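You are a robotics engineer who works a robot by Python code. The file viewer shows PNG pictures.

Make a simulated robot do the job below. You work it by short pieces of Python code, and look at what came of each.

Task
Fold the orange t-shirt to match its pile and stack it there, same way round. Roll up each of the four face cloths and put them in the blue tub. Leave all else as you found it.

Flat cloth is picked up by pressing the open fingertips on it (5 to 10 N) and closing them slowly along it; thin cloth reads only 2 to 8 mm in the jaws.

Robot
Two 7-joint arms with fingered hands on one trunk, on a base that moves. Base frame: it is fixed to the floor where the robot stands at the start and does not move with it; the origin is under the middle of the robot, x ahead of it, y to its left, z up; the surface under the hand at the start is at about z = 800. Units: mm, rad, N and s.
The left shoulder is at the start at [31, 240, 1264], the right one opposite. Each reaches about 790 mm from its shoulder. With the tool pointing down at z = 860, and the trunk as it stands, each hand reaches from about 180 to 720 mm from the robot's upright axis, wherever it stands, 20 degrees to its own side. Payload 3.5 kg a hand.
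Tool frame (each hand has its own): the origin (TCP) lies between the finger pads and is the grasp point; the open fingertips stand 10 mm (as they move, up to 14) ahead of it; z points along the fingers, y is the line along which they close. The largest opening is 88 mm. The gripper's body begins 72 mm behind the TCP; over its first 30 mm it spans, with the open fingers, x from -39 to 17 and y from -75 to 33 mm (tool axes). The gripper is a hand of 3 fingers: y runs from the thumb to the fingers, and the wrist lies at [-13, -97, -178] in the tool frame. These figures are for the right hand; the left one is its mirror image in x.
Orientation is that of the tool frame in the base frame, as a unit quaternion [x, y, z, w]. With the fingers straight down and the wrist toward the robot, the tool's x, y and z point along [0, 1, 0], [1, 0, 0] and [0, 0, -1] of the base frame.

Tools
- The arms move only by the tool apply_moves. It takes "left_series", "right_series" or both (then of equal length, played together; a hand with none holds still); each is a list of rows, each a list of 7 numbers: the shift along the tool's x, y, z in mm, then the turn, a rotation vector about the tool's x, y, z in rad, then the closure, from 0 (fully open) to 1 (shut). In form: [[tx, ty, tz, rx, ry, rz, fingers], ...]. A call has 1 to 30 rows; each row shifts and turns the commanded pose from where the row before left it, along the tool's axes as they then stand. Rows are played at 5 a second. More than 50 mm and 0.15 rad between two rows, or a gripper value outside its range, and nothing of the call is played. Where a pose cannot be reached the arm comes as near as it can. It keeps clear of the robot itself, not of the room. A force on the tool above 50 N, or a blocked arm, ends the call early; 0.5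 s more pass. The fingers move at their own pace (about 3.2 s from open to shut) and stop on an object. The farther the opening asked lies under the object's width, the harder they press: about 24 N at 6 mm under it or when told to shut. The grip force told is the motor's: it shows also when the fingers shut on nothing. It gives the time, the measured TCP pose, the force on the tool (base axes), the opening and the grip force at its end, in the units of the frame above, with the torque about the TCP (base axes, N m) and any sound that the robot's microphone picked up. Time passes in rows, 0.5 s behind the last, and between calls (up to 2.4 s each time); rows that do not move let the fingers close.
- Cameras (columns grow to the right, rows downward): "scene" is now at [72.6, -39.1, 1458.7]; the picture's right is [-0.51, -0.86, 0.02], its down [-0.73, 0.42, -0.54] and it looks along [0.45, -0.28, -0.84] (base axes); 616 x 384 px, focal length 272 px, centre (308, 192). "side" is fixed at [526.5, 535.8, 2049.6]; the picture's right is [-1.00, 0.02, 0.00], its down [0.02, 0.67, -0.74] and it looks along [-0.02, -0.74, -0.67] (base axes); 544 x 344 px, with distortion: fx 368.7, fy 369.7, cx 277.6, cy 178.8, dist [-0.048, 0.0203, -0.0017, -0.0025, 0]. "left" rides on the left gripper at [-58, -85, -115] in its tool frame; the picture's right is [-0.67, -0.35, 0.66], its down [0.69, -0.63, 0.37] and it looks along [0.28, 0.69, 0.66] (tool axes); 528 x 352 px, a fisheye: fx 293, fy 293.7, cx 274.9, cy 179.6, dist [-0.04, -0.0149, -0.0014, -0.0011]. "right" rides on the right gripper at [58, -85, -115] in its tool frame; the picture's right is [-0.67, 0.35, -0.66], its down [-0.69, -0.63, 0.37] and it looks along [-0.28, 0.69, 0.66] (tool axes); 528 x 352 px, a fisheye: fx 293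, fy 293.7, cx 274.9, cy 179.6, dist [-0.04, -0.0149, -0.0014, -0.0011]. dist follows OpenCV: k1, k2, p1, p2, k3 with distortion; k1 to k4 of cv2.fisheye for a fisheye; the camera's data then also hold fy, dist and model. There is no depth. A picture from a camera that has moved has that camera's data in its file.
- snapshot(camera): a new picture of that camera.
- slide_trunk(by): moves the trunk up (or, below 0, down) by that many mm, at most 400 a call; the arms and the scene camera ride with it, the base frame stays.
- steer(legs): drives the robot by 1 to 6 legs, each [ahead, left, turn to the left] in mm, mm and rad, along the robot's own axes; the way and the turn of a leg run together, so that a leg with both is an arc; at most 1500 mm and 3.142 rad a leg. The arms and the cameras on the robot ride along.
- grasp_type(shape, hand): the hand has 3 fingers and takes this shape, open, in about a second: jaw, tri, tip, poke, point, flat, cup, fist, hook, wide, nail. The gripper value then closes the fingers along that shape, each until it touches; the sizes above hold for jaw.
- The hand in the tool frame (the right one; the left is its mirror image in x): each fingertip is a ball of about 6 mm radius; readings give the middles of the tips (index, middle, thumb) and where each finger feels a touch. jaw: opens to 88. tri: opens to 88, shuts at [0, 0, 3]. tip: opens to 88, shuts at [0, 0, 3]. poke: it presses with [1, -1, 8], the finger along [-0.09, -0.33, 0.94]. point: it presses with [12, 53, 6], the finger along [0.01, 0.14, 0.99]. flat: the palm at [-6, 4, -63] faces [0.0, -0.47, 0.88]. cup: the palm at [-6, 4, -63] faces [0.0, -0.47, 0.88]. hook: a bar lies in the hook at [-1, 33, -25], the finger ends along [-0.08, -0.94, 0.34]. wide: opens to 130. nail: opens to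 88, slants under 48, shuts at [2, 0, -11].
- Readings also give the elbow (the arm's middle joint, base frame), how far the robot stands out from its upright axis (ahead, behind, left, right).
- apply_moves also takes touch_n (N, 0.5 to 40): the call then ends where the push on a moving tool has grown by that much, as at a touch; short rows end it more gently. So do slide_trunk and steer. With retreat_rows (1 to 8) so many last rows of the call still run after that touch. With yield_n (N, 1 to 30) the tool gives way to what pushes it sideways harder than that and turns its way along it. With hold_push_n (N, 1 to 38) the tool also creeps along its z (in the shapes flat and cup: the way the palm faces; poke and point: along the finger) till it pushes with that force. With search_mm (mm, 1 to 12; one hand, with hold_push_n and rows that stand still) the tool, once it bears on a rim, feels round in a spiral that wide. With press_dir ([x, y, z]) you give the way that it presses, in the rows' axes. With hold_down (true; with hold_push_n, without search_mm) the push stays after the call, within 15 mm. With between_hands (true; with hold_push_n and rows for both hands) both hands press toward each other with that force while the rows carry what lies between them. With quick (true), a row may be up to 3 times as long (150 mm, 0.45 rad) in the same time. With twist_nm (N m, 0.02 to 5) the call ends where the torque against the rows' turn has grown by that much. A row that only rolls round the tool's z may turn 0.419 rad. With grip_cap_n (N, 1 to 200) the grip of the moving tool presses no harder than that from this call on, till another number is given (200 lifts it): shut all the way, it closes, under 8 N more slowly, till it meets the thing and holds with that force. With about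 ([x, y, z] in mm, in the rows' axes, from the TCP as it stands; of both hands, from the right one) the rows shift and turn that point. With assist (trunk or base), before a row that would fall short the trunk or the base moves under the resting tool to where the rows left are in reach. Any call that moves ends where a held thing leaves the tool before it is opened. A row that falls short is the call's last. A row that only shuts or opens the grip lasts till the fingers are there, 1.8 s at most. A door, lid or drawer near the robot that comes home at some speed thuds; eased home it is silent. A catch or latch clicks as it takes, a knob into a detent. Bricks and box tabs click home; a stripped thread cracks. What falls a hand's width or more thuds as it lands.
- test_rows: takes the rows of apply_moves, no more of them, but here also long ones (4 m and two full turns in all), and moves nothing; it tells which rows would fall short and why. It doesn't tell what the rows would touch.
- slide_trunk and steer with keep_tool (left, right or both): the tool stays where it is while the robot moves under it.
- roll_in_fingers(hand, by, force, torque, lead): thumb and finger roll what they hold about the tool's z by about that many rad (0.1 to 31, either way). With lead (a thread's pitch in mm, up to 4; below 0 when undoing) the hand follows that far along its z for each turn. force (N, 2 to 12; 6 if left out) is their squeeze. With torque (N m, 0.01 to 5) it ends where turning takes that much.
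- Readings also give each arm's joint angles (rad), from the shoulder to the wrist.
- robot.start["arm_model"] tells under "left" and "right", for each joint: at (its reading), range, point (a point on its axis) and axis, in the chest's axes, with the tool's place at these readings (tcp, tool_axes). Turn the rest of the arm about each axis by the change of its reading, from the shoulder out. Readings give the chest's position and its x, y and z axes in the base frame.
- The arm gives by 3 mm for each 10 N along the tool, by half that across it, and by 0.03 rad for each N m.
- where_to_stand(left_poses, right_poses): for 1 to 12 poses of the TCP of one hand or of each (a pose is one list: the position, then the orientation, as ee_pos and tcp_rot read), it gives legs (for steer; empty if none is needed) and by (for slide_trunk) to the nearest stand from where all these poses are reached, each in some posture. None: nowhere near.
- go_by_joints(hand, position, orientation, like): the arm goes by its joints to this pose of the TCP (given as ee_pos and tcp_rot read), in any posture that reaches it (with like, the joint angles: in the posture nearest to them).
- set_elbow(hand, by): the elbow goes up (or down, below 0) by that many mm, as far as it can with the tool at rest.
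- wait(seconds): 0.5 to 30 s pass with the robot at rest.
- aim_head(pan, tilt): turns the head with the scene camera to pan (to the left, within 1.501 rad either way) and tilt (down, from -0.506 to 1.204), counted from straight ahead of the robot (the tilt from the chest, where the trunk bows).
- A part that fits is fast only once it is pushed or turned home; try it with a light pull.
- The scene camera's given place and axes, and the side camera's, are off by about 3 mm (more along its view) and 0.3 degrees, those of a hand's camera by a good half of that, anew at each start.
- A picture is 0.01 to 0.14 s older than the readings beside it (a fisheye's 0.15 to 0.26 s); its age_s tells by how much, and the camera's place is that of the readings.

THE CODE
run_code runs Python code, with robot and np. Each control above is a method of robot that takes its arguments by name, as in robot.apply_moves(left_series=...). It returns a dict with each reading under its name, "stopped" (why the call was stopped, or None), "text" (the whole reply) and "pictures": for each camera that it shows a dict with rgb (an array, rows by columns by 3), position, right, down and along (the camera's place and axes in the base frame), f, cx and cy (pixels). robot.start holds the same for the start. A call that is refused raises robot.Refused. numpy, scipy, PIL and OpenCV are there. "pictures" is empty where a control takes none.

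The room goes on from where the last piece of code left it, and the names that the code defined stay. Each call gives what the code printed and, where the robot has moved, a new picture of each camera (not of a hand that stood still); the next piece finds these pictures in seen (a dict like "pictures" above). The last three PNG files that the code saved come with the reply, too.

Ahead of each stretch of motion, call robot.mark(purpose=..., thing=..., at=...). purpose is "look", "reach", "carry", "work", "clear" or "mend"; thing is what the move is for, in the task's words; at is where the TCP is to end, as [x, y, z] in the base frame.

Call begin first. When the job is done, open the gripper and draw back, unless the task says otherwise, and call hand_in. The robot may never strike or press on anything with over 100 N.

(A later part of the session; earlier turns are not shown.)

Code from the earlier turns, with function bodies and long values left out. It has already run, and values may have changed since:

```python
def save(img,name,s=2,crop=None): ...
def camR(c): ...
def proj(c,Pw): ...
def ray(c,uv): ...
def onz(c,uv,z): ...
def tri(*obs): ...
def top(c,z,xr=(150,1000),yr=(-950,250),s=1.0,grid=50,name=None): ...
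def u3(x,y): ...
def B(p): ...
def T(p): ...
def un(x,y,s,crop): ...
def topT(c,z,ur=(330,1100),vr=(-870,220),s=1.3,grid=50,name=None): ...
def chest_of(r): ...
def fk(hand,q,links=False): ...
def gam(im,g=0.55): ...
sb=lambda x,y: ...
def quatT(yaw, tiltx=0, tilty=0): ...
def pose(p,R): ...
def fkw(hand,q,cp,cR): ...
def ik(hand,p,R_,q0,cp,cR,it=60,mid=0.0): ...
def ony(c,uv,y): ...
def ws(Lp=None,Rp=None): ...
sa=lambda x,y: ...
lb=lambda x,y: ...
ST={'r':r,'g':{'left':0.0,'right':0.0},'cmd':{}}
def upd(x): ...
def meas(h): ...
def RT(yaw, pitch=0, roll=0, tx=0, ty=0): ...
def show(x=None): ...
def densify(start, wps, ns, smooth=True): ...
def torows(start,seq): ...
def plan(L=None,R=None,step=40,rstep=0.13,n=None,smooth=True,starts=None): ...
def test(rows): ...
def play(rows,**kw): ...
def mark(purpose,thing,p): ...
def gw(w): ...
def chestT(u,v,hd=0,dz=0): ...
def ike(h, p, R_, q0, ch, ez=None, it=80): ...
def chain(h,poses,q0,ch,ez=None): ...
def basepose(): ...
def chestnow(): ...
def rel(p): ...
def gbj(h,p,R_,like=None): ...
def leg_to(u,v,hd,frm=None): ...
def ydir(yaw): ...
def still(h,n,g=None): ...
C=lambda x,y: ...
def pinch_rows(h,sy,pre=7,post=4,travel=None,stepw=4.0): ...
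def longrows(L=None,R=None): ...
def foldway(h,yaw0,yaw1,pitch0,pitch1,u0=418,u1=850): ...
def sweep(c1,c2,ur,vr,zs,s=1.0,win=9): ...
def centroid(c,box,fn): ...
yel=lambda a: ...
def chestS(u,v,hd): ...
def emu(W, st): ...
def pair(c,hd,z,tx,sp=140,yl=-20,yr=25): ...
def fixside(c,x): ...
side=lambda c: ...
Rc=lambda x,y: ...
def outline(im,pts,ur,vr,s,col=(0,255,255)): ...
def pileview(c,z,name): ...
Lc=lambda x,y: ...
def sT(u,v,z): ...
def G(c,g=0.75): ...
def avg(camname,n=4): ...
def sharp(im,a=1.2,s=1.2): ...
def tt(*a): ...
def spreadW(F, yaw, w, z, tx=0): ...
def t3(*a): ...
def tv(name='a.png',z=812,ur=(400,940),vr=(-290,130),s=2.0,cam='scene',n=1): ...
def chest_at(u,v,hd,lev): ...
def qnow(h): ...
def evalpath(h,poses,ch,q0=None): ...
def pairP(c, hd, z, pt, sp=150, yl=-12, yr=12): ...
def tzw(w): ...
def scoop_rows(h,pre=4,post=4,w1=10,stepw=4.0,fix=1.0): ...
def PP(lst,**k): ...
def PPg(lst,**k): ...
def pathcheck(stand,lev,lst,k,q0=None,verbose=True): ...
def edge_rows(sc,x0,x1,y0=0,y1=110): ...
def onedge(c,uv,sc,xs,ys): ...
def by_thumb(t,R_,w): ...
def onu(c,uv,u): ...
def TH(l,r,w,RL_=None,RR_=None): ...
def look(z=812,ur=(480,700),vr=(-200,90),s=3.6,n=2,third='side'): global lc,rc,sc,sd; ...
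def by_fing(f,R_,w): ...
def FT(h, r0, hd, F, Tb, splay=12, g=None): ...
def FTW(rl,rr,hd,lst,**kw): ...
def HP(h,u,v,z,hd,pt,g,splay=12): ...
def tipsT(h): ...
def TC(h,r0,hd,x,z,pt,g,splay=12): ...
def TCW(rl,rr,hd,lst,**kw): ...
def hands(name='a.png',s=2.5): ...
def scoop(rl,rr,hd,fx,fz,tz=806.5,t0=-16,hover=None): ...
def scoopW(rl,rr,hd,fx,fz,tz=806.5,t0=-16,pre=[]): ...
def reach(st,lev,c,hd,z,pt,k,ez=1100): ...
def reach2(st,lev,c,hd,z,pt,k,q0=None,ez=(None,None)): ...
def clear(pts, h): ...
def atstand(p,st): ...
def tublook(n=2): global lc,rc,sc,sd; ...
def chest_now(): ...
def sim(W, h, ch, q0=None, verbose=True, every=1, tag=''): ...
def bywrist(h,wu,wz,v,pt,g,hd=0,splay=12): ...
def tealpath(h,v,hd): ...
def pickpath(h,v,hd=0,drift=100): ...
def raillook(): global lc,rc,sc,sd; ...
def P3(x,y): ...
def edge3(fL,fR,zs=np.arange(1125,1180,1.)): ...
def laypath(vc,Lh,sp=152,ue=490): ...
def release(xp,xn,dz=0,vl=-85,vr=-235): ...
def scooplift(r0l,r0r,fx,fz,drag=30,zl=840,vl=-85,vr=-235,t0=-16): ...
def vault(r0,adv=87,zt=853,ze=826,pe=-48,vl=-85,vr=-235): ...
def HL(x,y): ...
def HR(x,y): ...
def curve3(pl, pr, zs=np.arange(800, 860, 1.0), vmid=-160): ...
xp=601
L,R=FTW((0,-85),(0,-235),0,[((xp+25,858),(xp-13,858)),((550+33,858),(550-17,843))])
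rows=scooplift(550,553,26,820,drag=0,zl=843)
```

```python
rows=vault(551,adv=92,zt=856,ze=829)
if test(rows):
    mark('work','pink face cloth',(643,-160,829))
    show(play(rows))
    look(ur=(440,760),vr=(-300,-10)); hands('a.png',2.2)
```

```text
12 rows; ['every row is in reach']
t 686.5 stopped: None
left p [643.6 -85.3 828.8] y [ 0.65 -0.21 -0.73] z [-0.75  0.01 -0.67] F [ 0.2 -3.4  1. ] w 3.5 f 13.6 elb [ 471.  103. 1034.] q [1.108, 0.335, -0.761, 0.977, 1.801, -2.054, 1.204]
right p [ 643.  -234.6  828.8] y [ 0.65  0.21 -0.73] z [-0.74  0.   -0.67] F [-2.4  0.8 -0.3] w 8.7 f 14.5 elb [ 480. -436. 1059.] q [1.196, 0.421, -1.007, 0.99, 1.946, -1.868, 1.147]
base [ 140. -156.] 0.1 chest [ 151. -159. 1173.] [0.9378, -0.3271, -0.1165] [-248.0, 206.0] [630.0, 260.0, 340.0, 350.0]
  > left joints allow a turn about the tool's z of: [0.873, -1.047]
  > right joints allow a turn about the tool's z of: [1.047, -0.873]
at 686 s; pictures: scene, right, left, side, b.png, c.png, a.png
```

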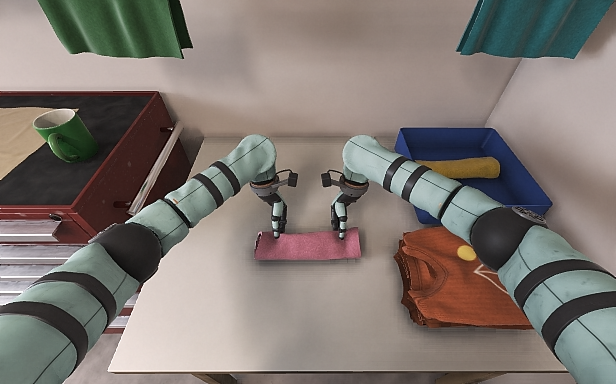

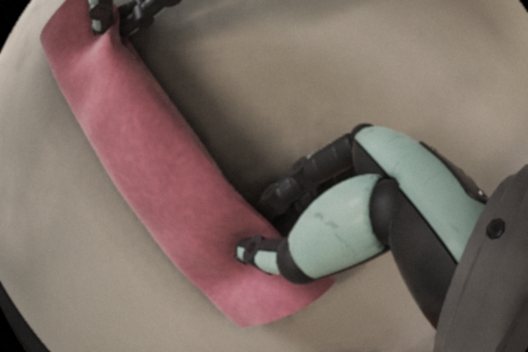

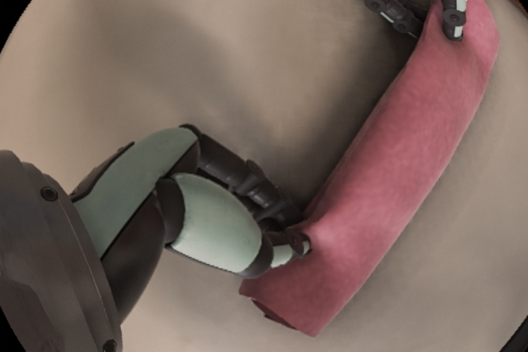

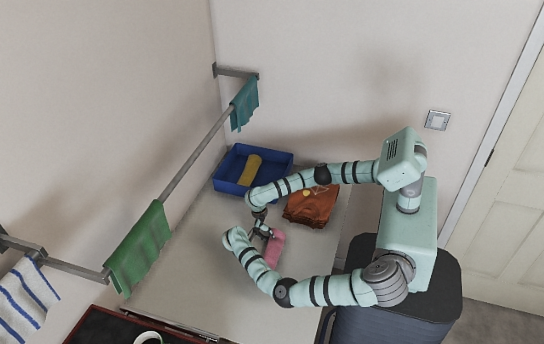

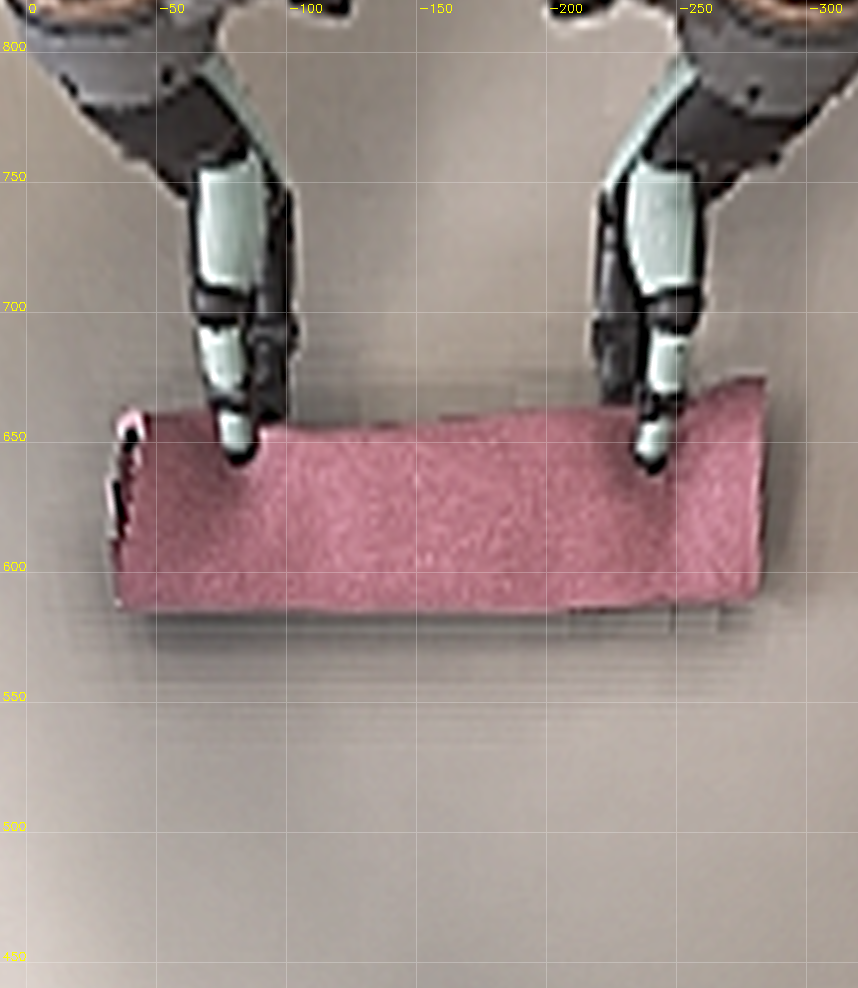

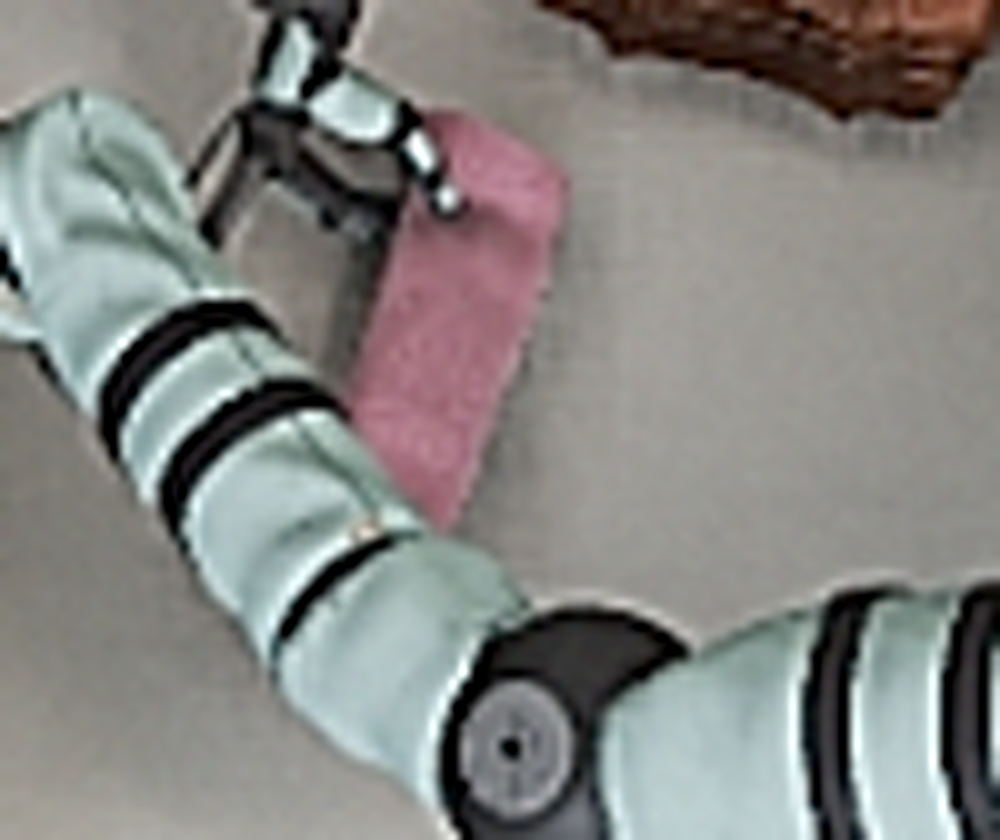

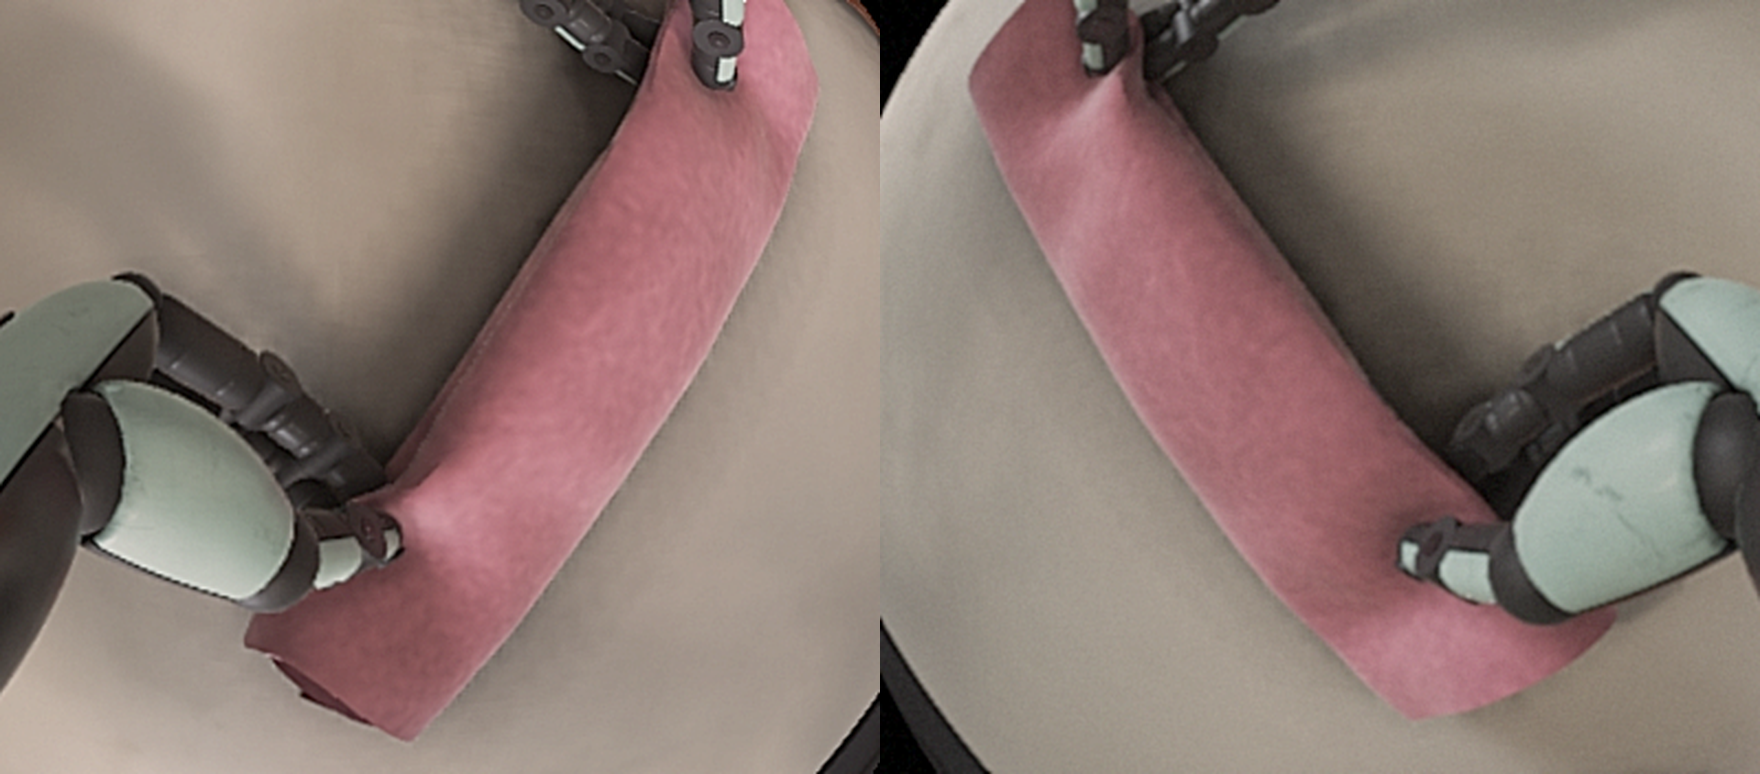

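```python
xp=644
L1,R1=FTW((0,-85),(0,-235),0,[((xp+11,820),(xp-9,833)),((xp+28,823),(xp-9,838))])
L2,R2=FTW((0,-88),(0,-228),0,[((xp+30,842),(xp-28,856)),((670,848),(574,850))])
rows,_=plan(L=L1+L2,R=R1+R2,n=[3,3,4,6])
if test(rows):
    mark('reach','pink face cloth roll',(622,-158,852))
    show(play(rows))
    look(ur=(440,760),vr=(-300,-10)); hands('a.png',2.2)
```

```text
16 rows; ['every row is in reach']
t 690.1 stopped: None
left p [620.9 -87.4 852.5] y [ 0.98 -0.2  -0.02] z [-0.02 -0.01 -1.  ] F [ 1.1 -1.3 -1. ] w 82.1 f 0.1 elb [402. 197. 978.] q [0.773, 0.578, -0.84, 1.937, 0.932, -1.747, 1.48]
right p [ 622.2 -228.9  852.3] y [ 0.98  0.2  -0.02] z [-0.02 -0.   -1.  ] F [-1.2 -0.9  0.5] w 82.1 f 0.0 elb [ 432. -531. 1030.] q [0.963, 0.695, -1.072, 1.93, 0.986, -1.618, 1.635]
base [ 140. -156.] 0.1 chest [ 150. -159. 1173.] [0.9379, -0.3271, -0.1155] [-248.0, 206.0] [550.0, 260.0, 430.0, 440.0]
  > left joints allow a turn about the tool's z of: [5.061, -1.222]
  > right joints allow a turn about the tool's z of: [0.873, -5.061]
at 690 s; pictures: scene, right, left, side, b.png, c.png, a.png
```

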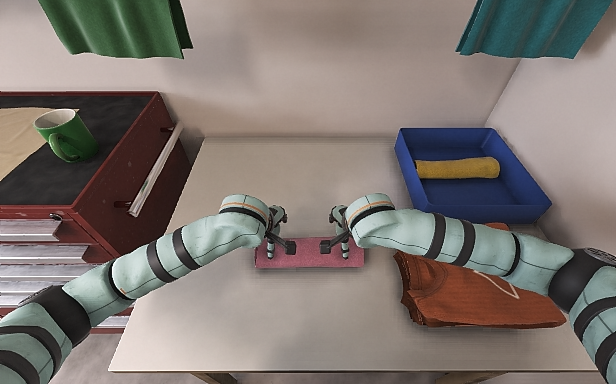

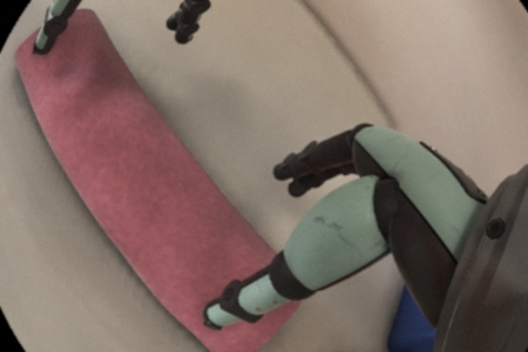

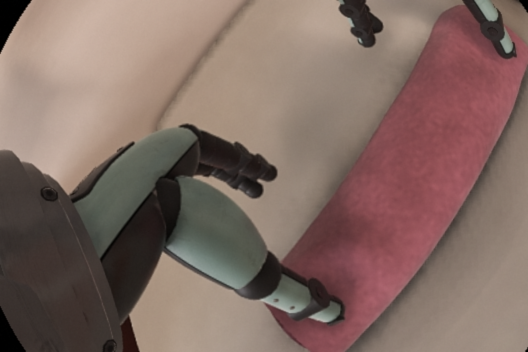

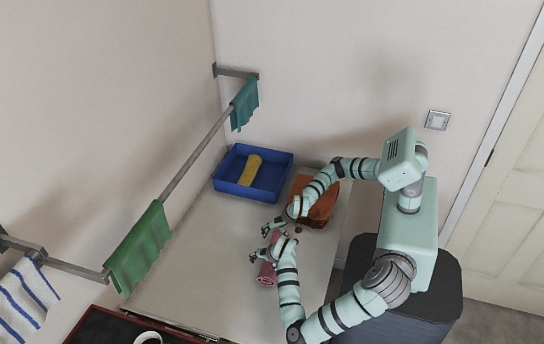

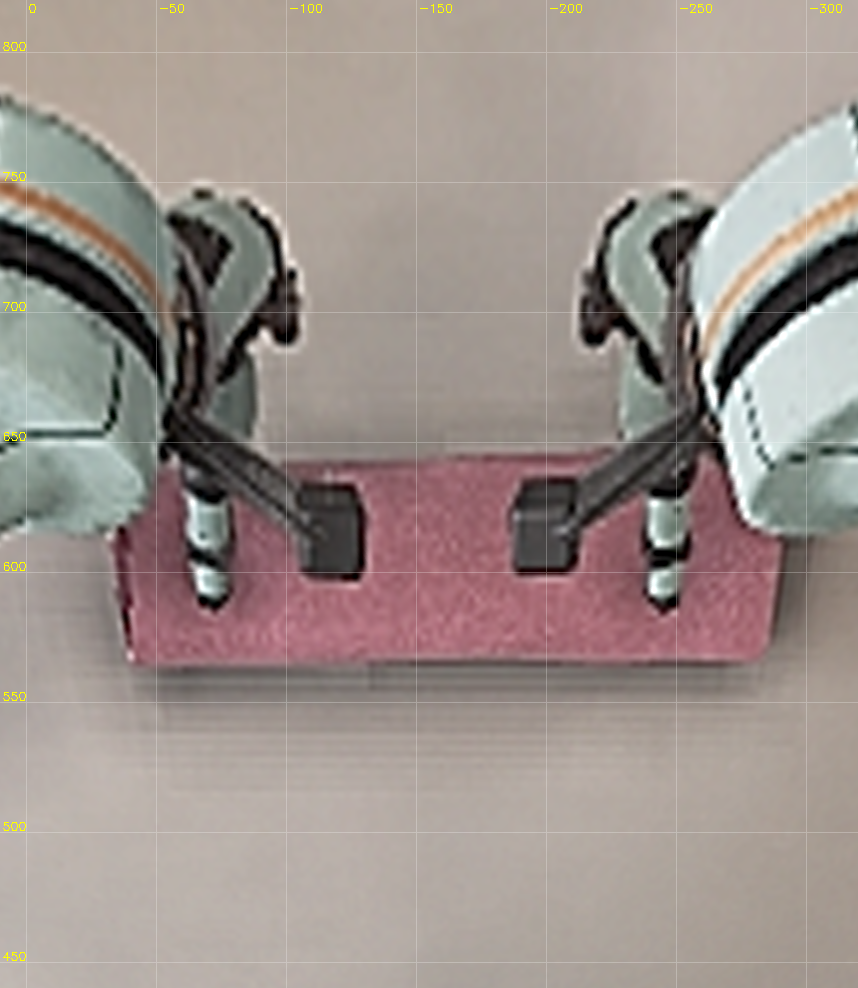

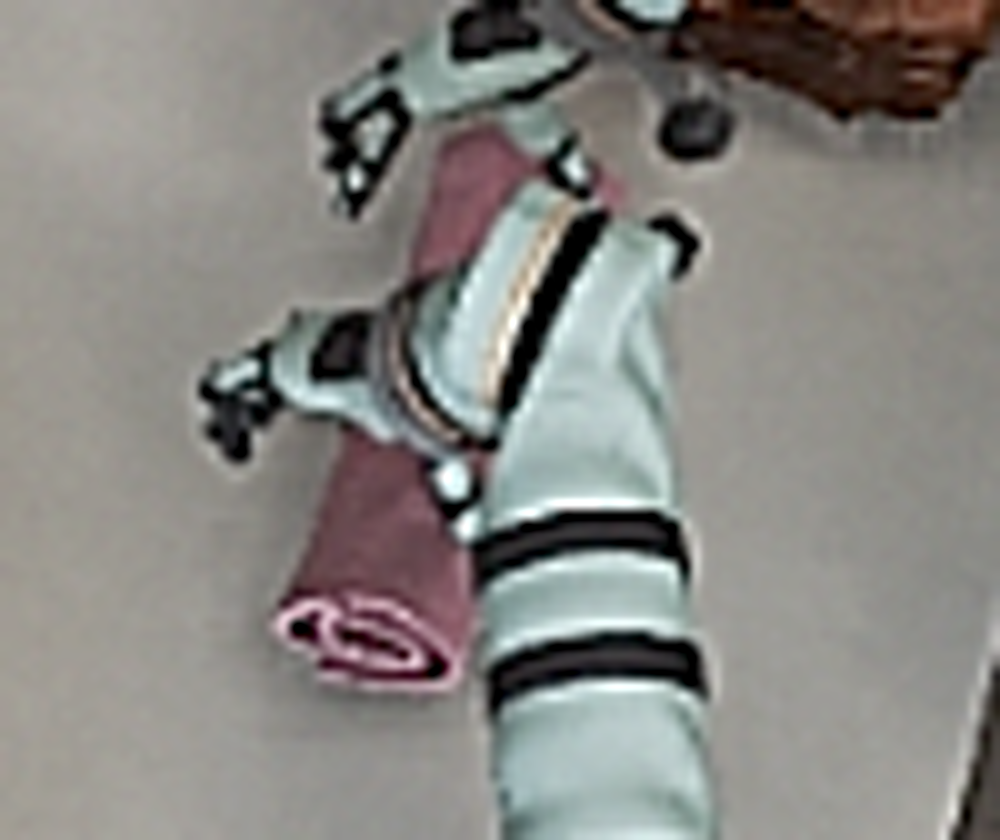

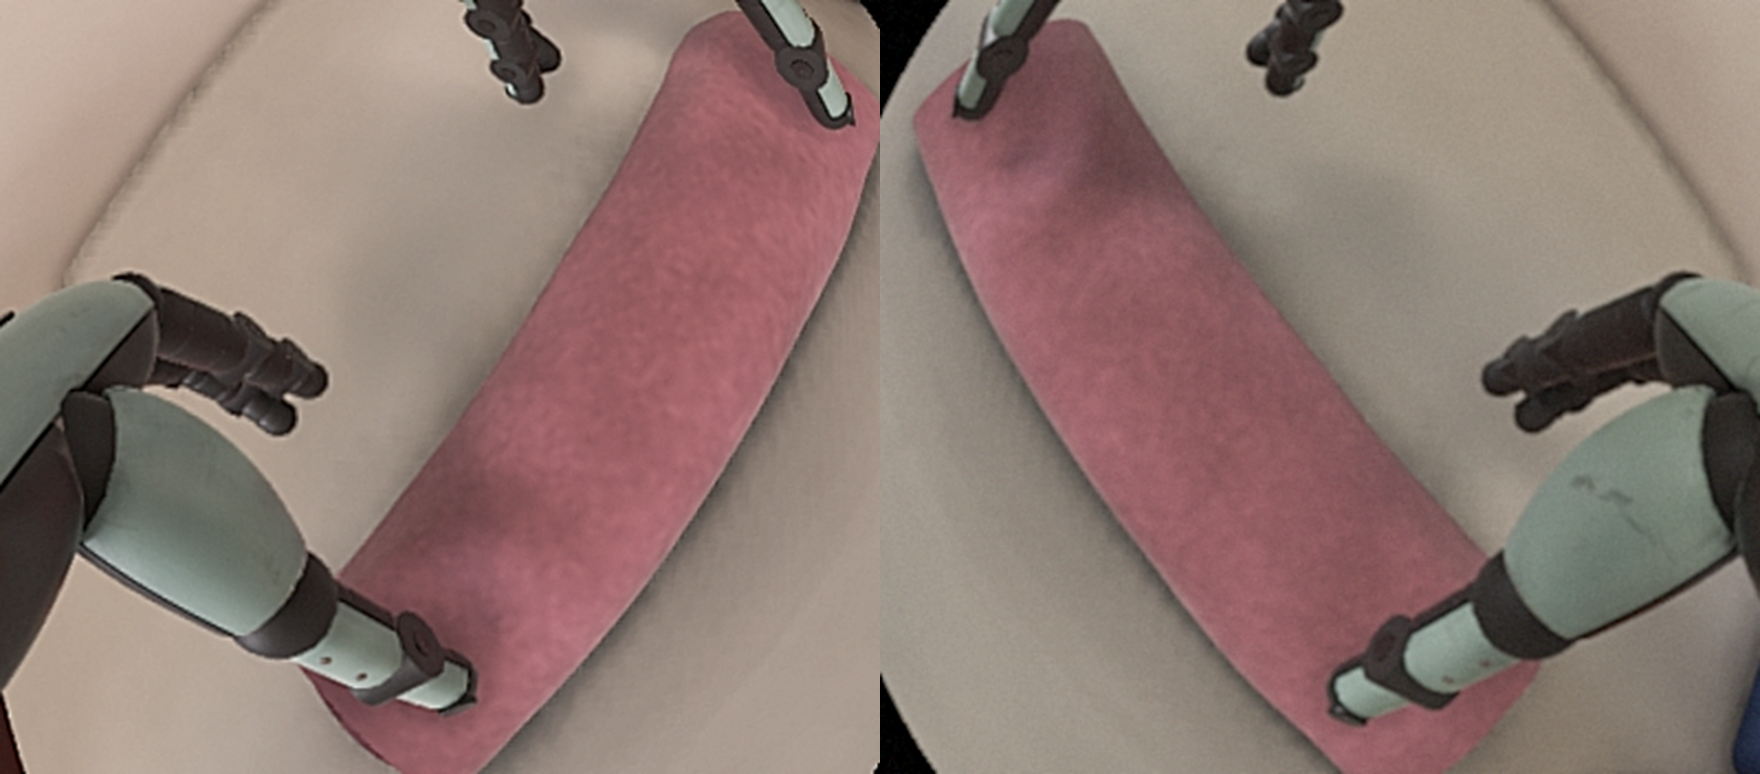

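```python
L,R=PPg([((600,-158),0,846,3,gw(86)),((600,-158),0,813.5,3,gw(86)),((603,-158),0,813.5,3,gw(60)),((606,-158),0,813.5,3,gw(34)),((606,-158),0,813.5,3,1.0)],sp=140)
rows,_=plan(L=L,R=R,n=[2,3,5,5,1],smooth=False)
for h in rows: rows[h]+=[[0,0,0,0,0,0,1.0]]*4
if test(rows):
    mark('reach','pink face cloth roll',(606,-158,813.5))
    show(play(rows,grip_cap_n=5))
    look(ur=(440,760),vr=(-300,-10)); hands('a.png',2.2)
for st,lev in [((125,-320,-15),-90),((125,-320,-15),-120),((135,-340,-10),-90),((130,-330,-13),-90),((128,-313,-15),-140)]:
    for u,z,pt in [(790,935,-5),(790,850,-5),(742,820,-12)]:
        o=reach2(st,lev,(u,-594),0,z,pt,dict(sp=140),q0={'left':[1.6,.3,-1.2,.7,1.2,-1.3,1.3],'right':[1.5,.6,-1.2,.7,1.7,-1,.5]})
        print(st,lev,u,z,' | '.join('%s e%.0f q4 %.2f elb %s %s'%(h,e,q[3],pts[3].round(0),clear(pts,h)) for h,(e,q,pts) in zip('LR',o)))
```

```text
20 rows; ['every row is in reach']
t 695.3 stopped: stopped in row 18 (left hand): the held thing left the tool; the commanded pose is now the measured one
left p [606.4 -87.9 813.9] y [ 0.98 -0.21  0.05] z [ 0.05  0.   -1.  ] F [-0.2 -0.2  0. ] w 74.2 f 0.1 elb [378. 202. 959.] q [0.682, 0.576, -0.918, 1.948, 0.705, -1.625, 1.475]
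right p [ 606.  -227.7  813.5] y [0.98 0.21 0.05] z [ 0.05 -0.   -1.  ] F [-2.8 -0.3  1.4] w 70.2 f 4.7 elb [ 414. -534. 1007.] q [0.878, 0.682, -1.15, 1.948, 0.759, -1.545, 1.674]
base [ 140. -156.] 0.1 chest [ 150. -159. 1172.] [0.9378, -0.3271, -0.1164] [-248.0, 206.0] [530.0, 260.0, 430.0, 440.0]
  > left_mean force: [-0.63, 0.29, 0.11]
  > right_mean force: [-2.93, 0.43, 1.37]
  > left joints allow a turn about the tool's z of: [5.061, -1.222]
  > right joints allow a turn about the tool's z of: [1.396, -1.047]
  > stopped in row 18 (left hand): the held thing left the tool; the commanded pose is now the measured one
(125, -320, -15) -90 790 935 L e5 q4 0.19 elb [ 489. -304. 1151.] pile 233 rim 239 wall 283 | R e4 q4 0.20 elb [ 431. -631. 1150.] pile 244 rim 240 wall 75
(125, -320, -15) -90 790 850 L e17 q4 0.20 elb [ 484. -298. 1106.] pile 152 rim 154 wall 294 | R e15 q4 0.20 elb [ 423. -629. 1105.] pile 170 rim 155 wall 79
(125, -320, -15) -90 742 820 L e7 q4 0.20 elb [ 476. -303. 1095.] pile 127 rim 134 wall 285 | R e1 q4 0.20 elb [ 419. -632. 1094.] pile 154 rim 134 wall 74
(125, -320, -15) -120 790 935 L e0 q4 0.48 elb [ 523. -277. 1127.] pile 228 rim 240 wall 279 | R e0 q4 0.54 elb [ 427. -681. 1126.] pile 243 rim 240 wall 73
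(125, -320, -15) -120 790 850 L e4 q4 0.20 elb [ 495. -306. 1091.] pile 154 rim 155 wall 282 | R e1 q4 0.20 elb [ 437. -633. 1090.] pile 171 rim 155 wall 74
(125, -320, -15) -120 742 820 L e0 q4 0.54 elb [ 515. -269. 1067.] pile 129 rim 134 wall 279 | R e0 q4 0.68 elb [ 408. -701. 1072.] pile 157 rim 134 wall 69
(135, -340, -10) -90 790 935 L e6 q4 0.20 elb [ 485. -308. 1151.] pile 232 rim 239 wall 284 | R e0 q4 0.83 elb [ 429. -730. 1144.] pile 251 rim 240 wall 40
(135, -340, -10) -90 790 850 L e18 q4 0.20 elb [ 479. -302. 1106.] pile 151 rim 154 wall 294 | R e0 q4 0.63 elb [ 434. -703. 1099.] pile 180 rim 155 wall 67
(135, -340, -10) -90 742 820 L e7 q4 0.20 elb [ 471. -307. 1095.] pile 127 rim 135 wall 285 | R e0 q4 0.85 elb [ 415. -734. 1092.] pile 159 rim 134 wall 36
(130, -330, -13) -90 790 935 L e4 q4 0.20 elb [ 489. -307. 1151.] pile 233 rim 240 wall 282 | R e0 q4 0.57 elb [ 427. -689. 1142.] pile 247 rim 240 wall 73
(130, -330, -13) -90 790 850 L e16 q4 0.20 elb [ 483. -301. 1106.] pile 152 rim 154 wall 292 | R e4 q4 0.20 elb [ 437. -636. 1105.] pile 174 rim 155 wall 75
(130, -330, -13) -90 742 820 L e6 q4 0.20 elb [ 475. -306. 1095.] pile 128 rim 134 wall 284 | R e0 q4 0.61 elb [ 411. -696. 1088.] pile 157 rim 134 wall 73
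(128, -313, -15) -140 790 935 L e0 q4 0.61 elb [ 542. -261. 1112.] pile 220 rim 239 wall 279 | R e0 q4 0.71 elb [ 426. -703. 1113.] pile 236 rim 240 wall 67
(128, -313, -15) -140 790 850 L e0 q4 0.46 elb [ 527. -276. 1072.] pile 153 rim 155 wall 279 | R e0 q4 0.60 elb [ 429. -688. 1070.] pile 174 rim 155 wall 73
(128, -313, -15) -140 742 820 L e0 q4 0.71 elb [ 538. -250. 1051.] pile 128 rim 134 wall 279 | R e0 q4 0.86 elb [ 407. -724. 1061.] pile 157 rim 134 wall 46
at 695 s; pictures: scene, right, left, side, b.png, c.png, a.png
```

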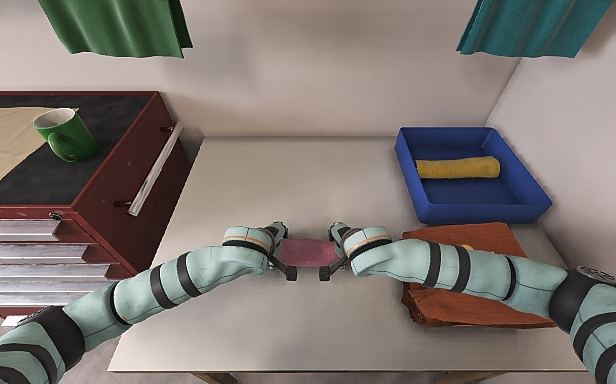

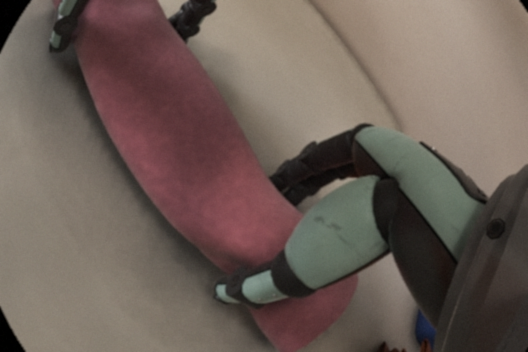

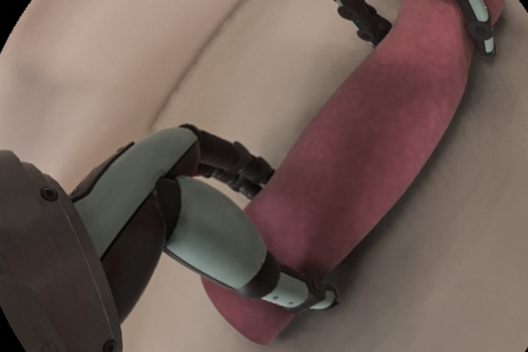

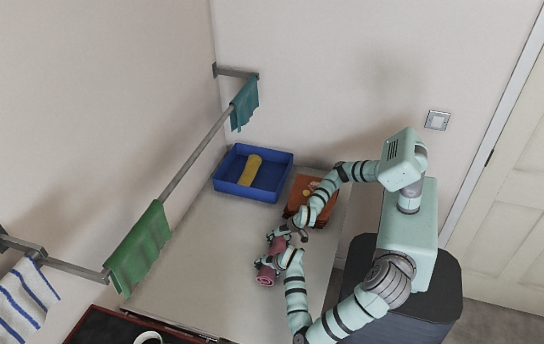

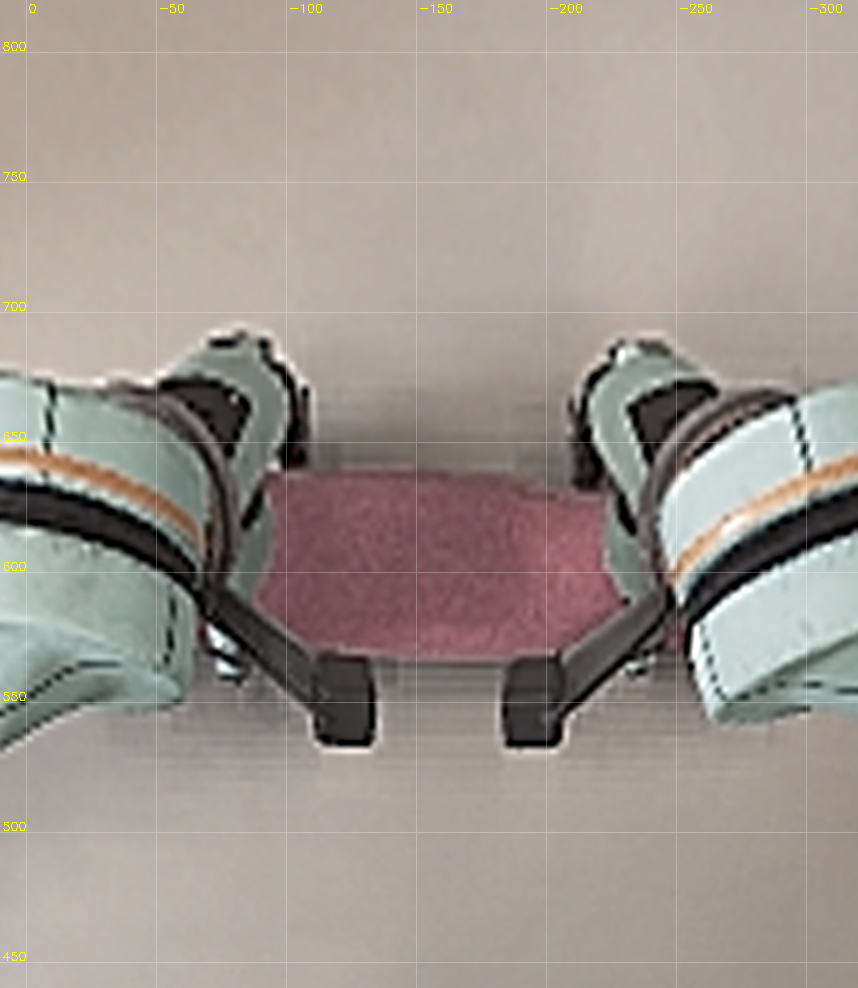

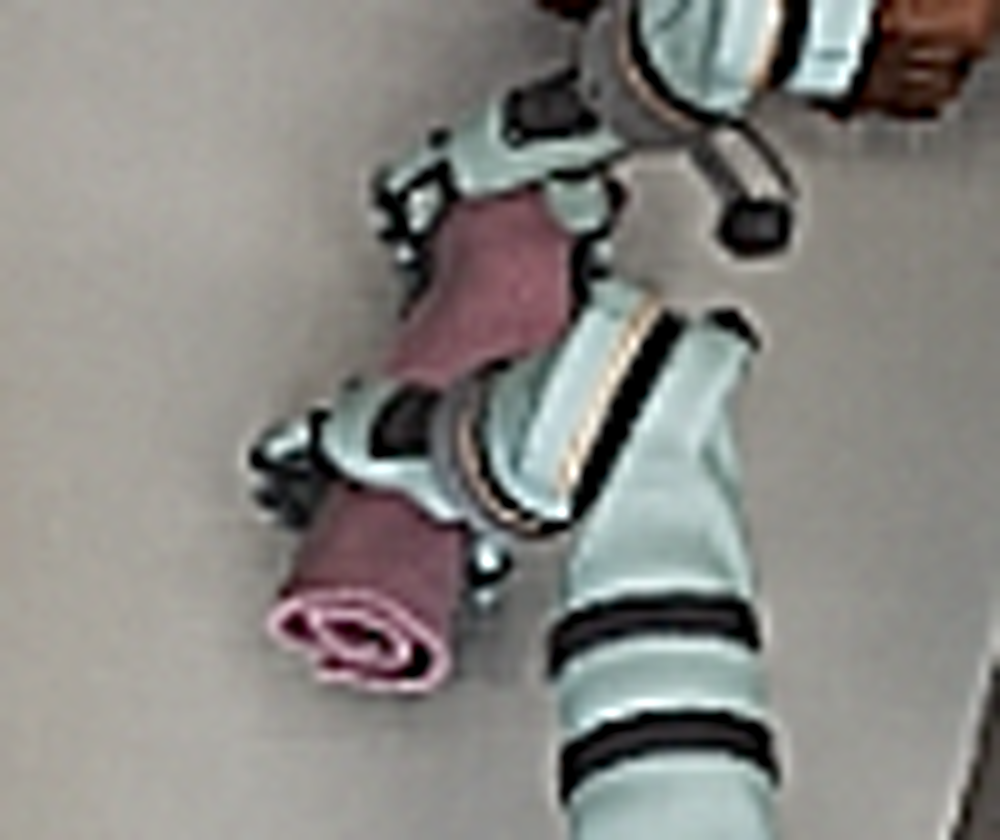

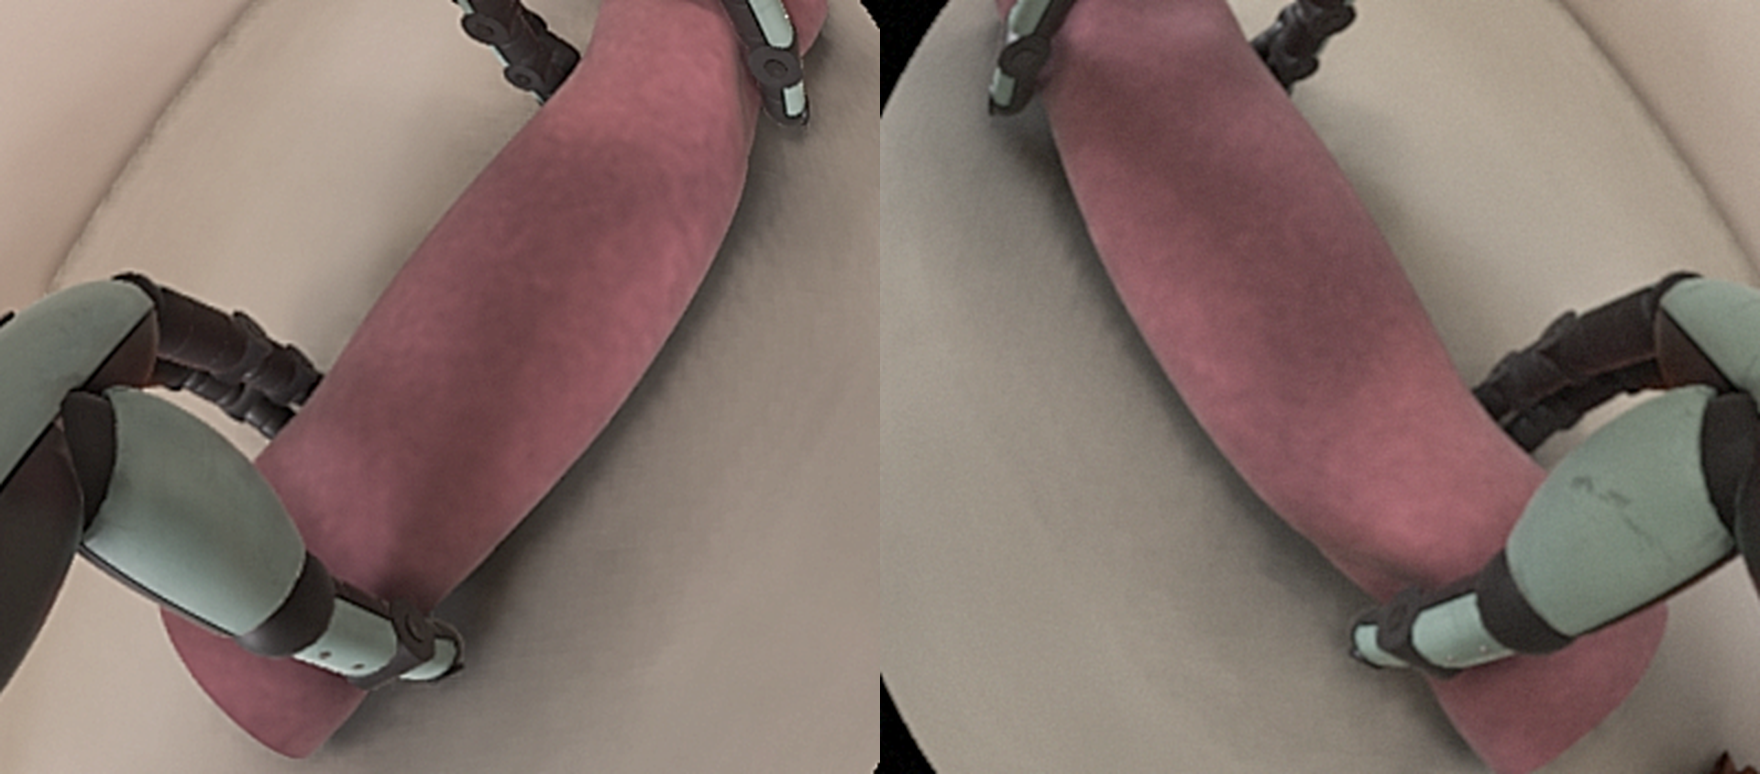

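```python
ST['g']={'left':gw(74),'right':gw(70)}
ws=[62,55,48,41,34,28,22,22,22]
rows={h:[[0,0,0,0,0,0,gw(w)] for w in ws] for h in ('left','right')}
show(play(rows,grip_cap_n=8))
look(ur=(440,760),vr=(-300,-10)); hands('a.png',2.2)
```

```text
t 698.0 stopped: None
left p [606.4 -88.  814.2] y [ 0.98 -0.21  0.05] z [ 0.05  0.   -1.  ] F [ 0.1 -0.8  0.8] w 20.0 f 1.4 elb [378. 202. 959.] q [0.684, 0.576, -0.918, 1.948, 0.707, -1.625, 1.475]
right p [ 606.  -227.7  814.2] y [0.98 0.21 0.05] z [ 0.05 -0.   -1.  ] F [-2.3 -0.1  3.7] w 20.0 f 2.2 elb [ 414. -534. 1007.] q [0.88, 0.682, -1.15, 1.948, 0.759, -1.545, 1.674]
base [ 140. -156.] 0.1 chest [ 150. -159. 1172.] [0.9378, -0.3271, -0.1162] [-248.0, 206.0] [510.0, 260.0, 430.0, 440.0]
  > left_mean force: [-0.29, -0.49, 0.43]
  > right_mean force: [-2.63, 0.6, 2.09]
  > left joints allow a turn about the tool's z of: [5.061, -1.222]
  > right joints allow a turn about the tool's z of: [1.396, -1.047]
at 698 s; pictures: scene, right, left, side, b.png, c.png, a.png
```

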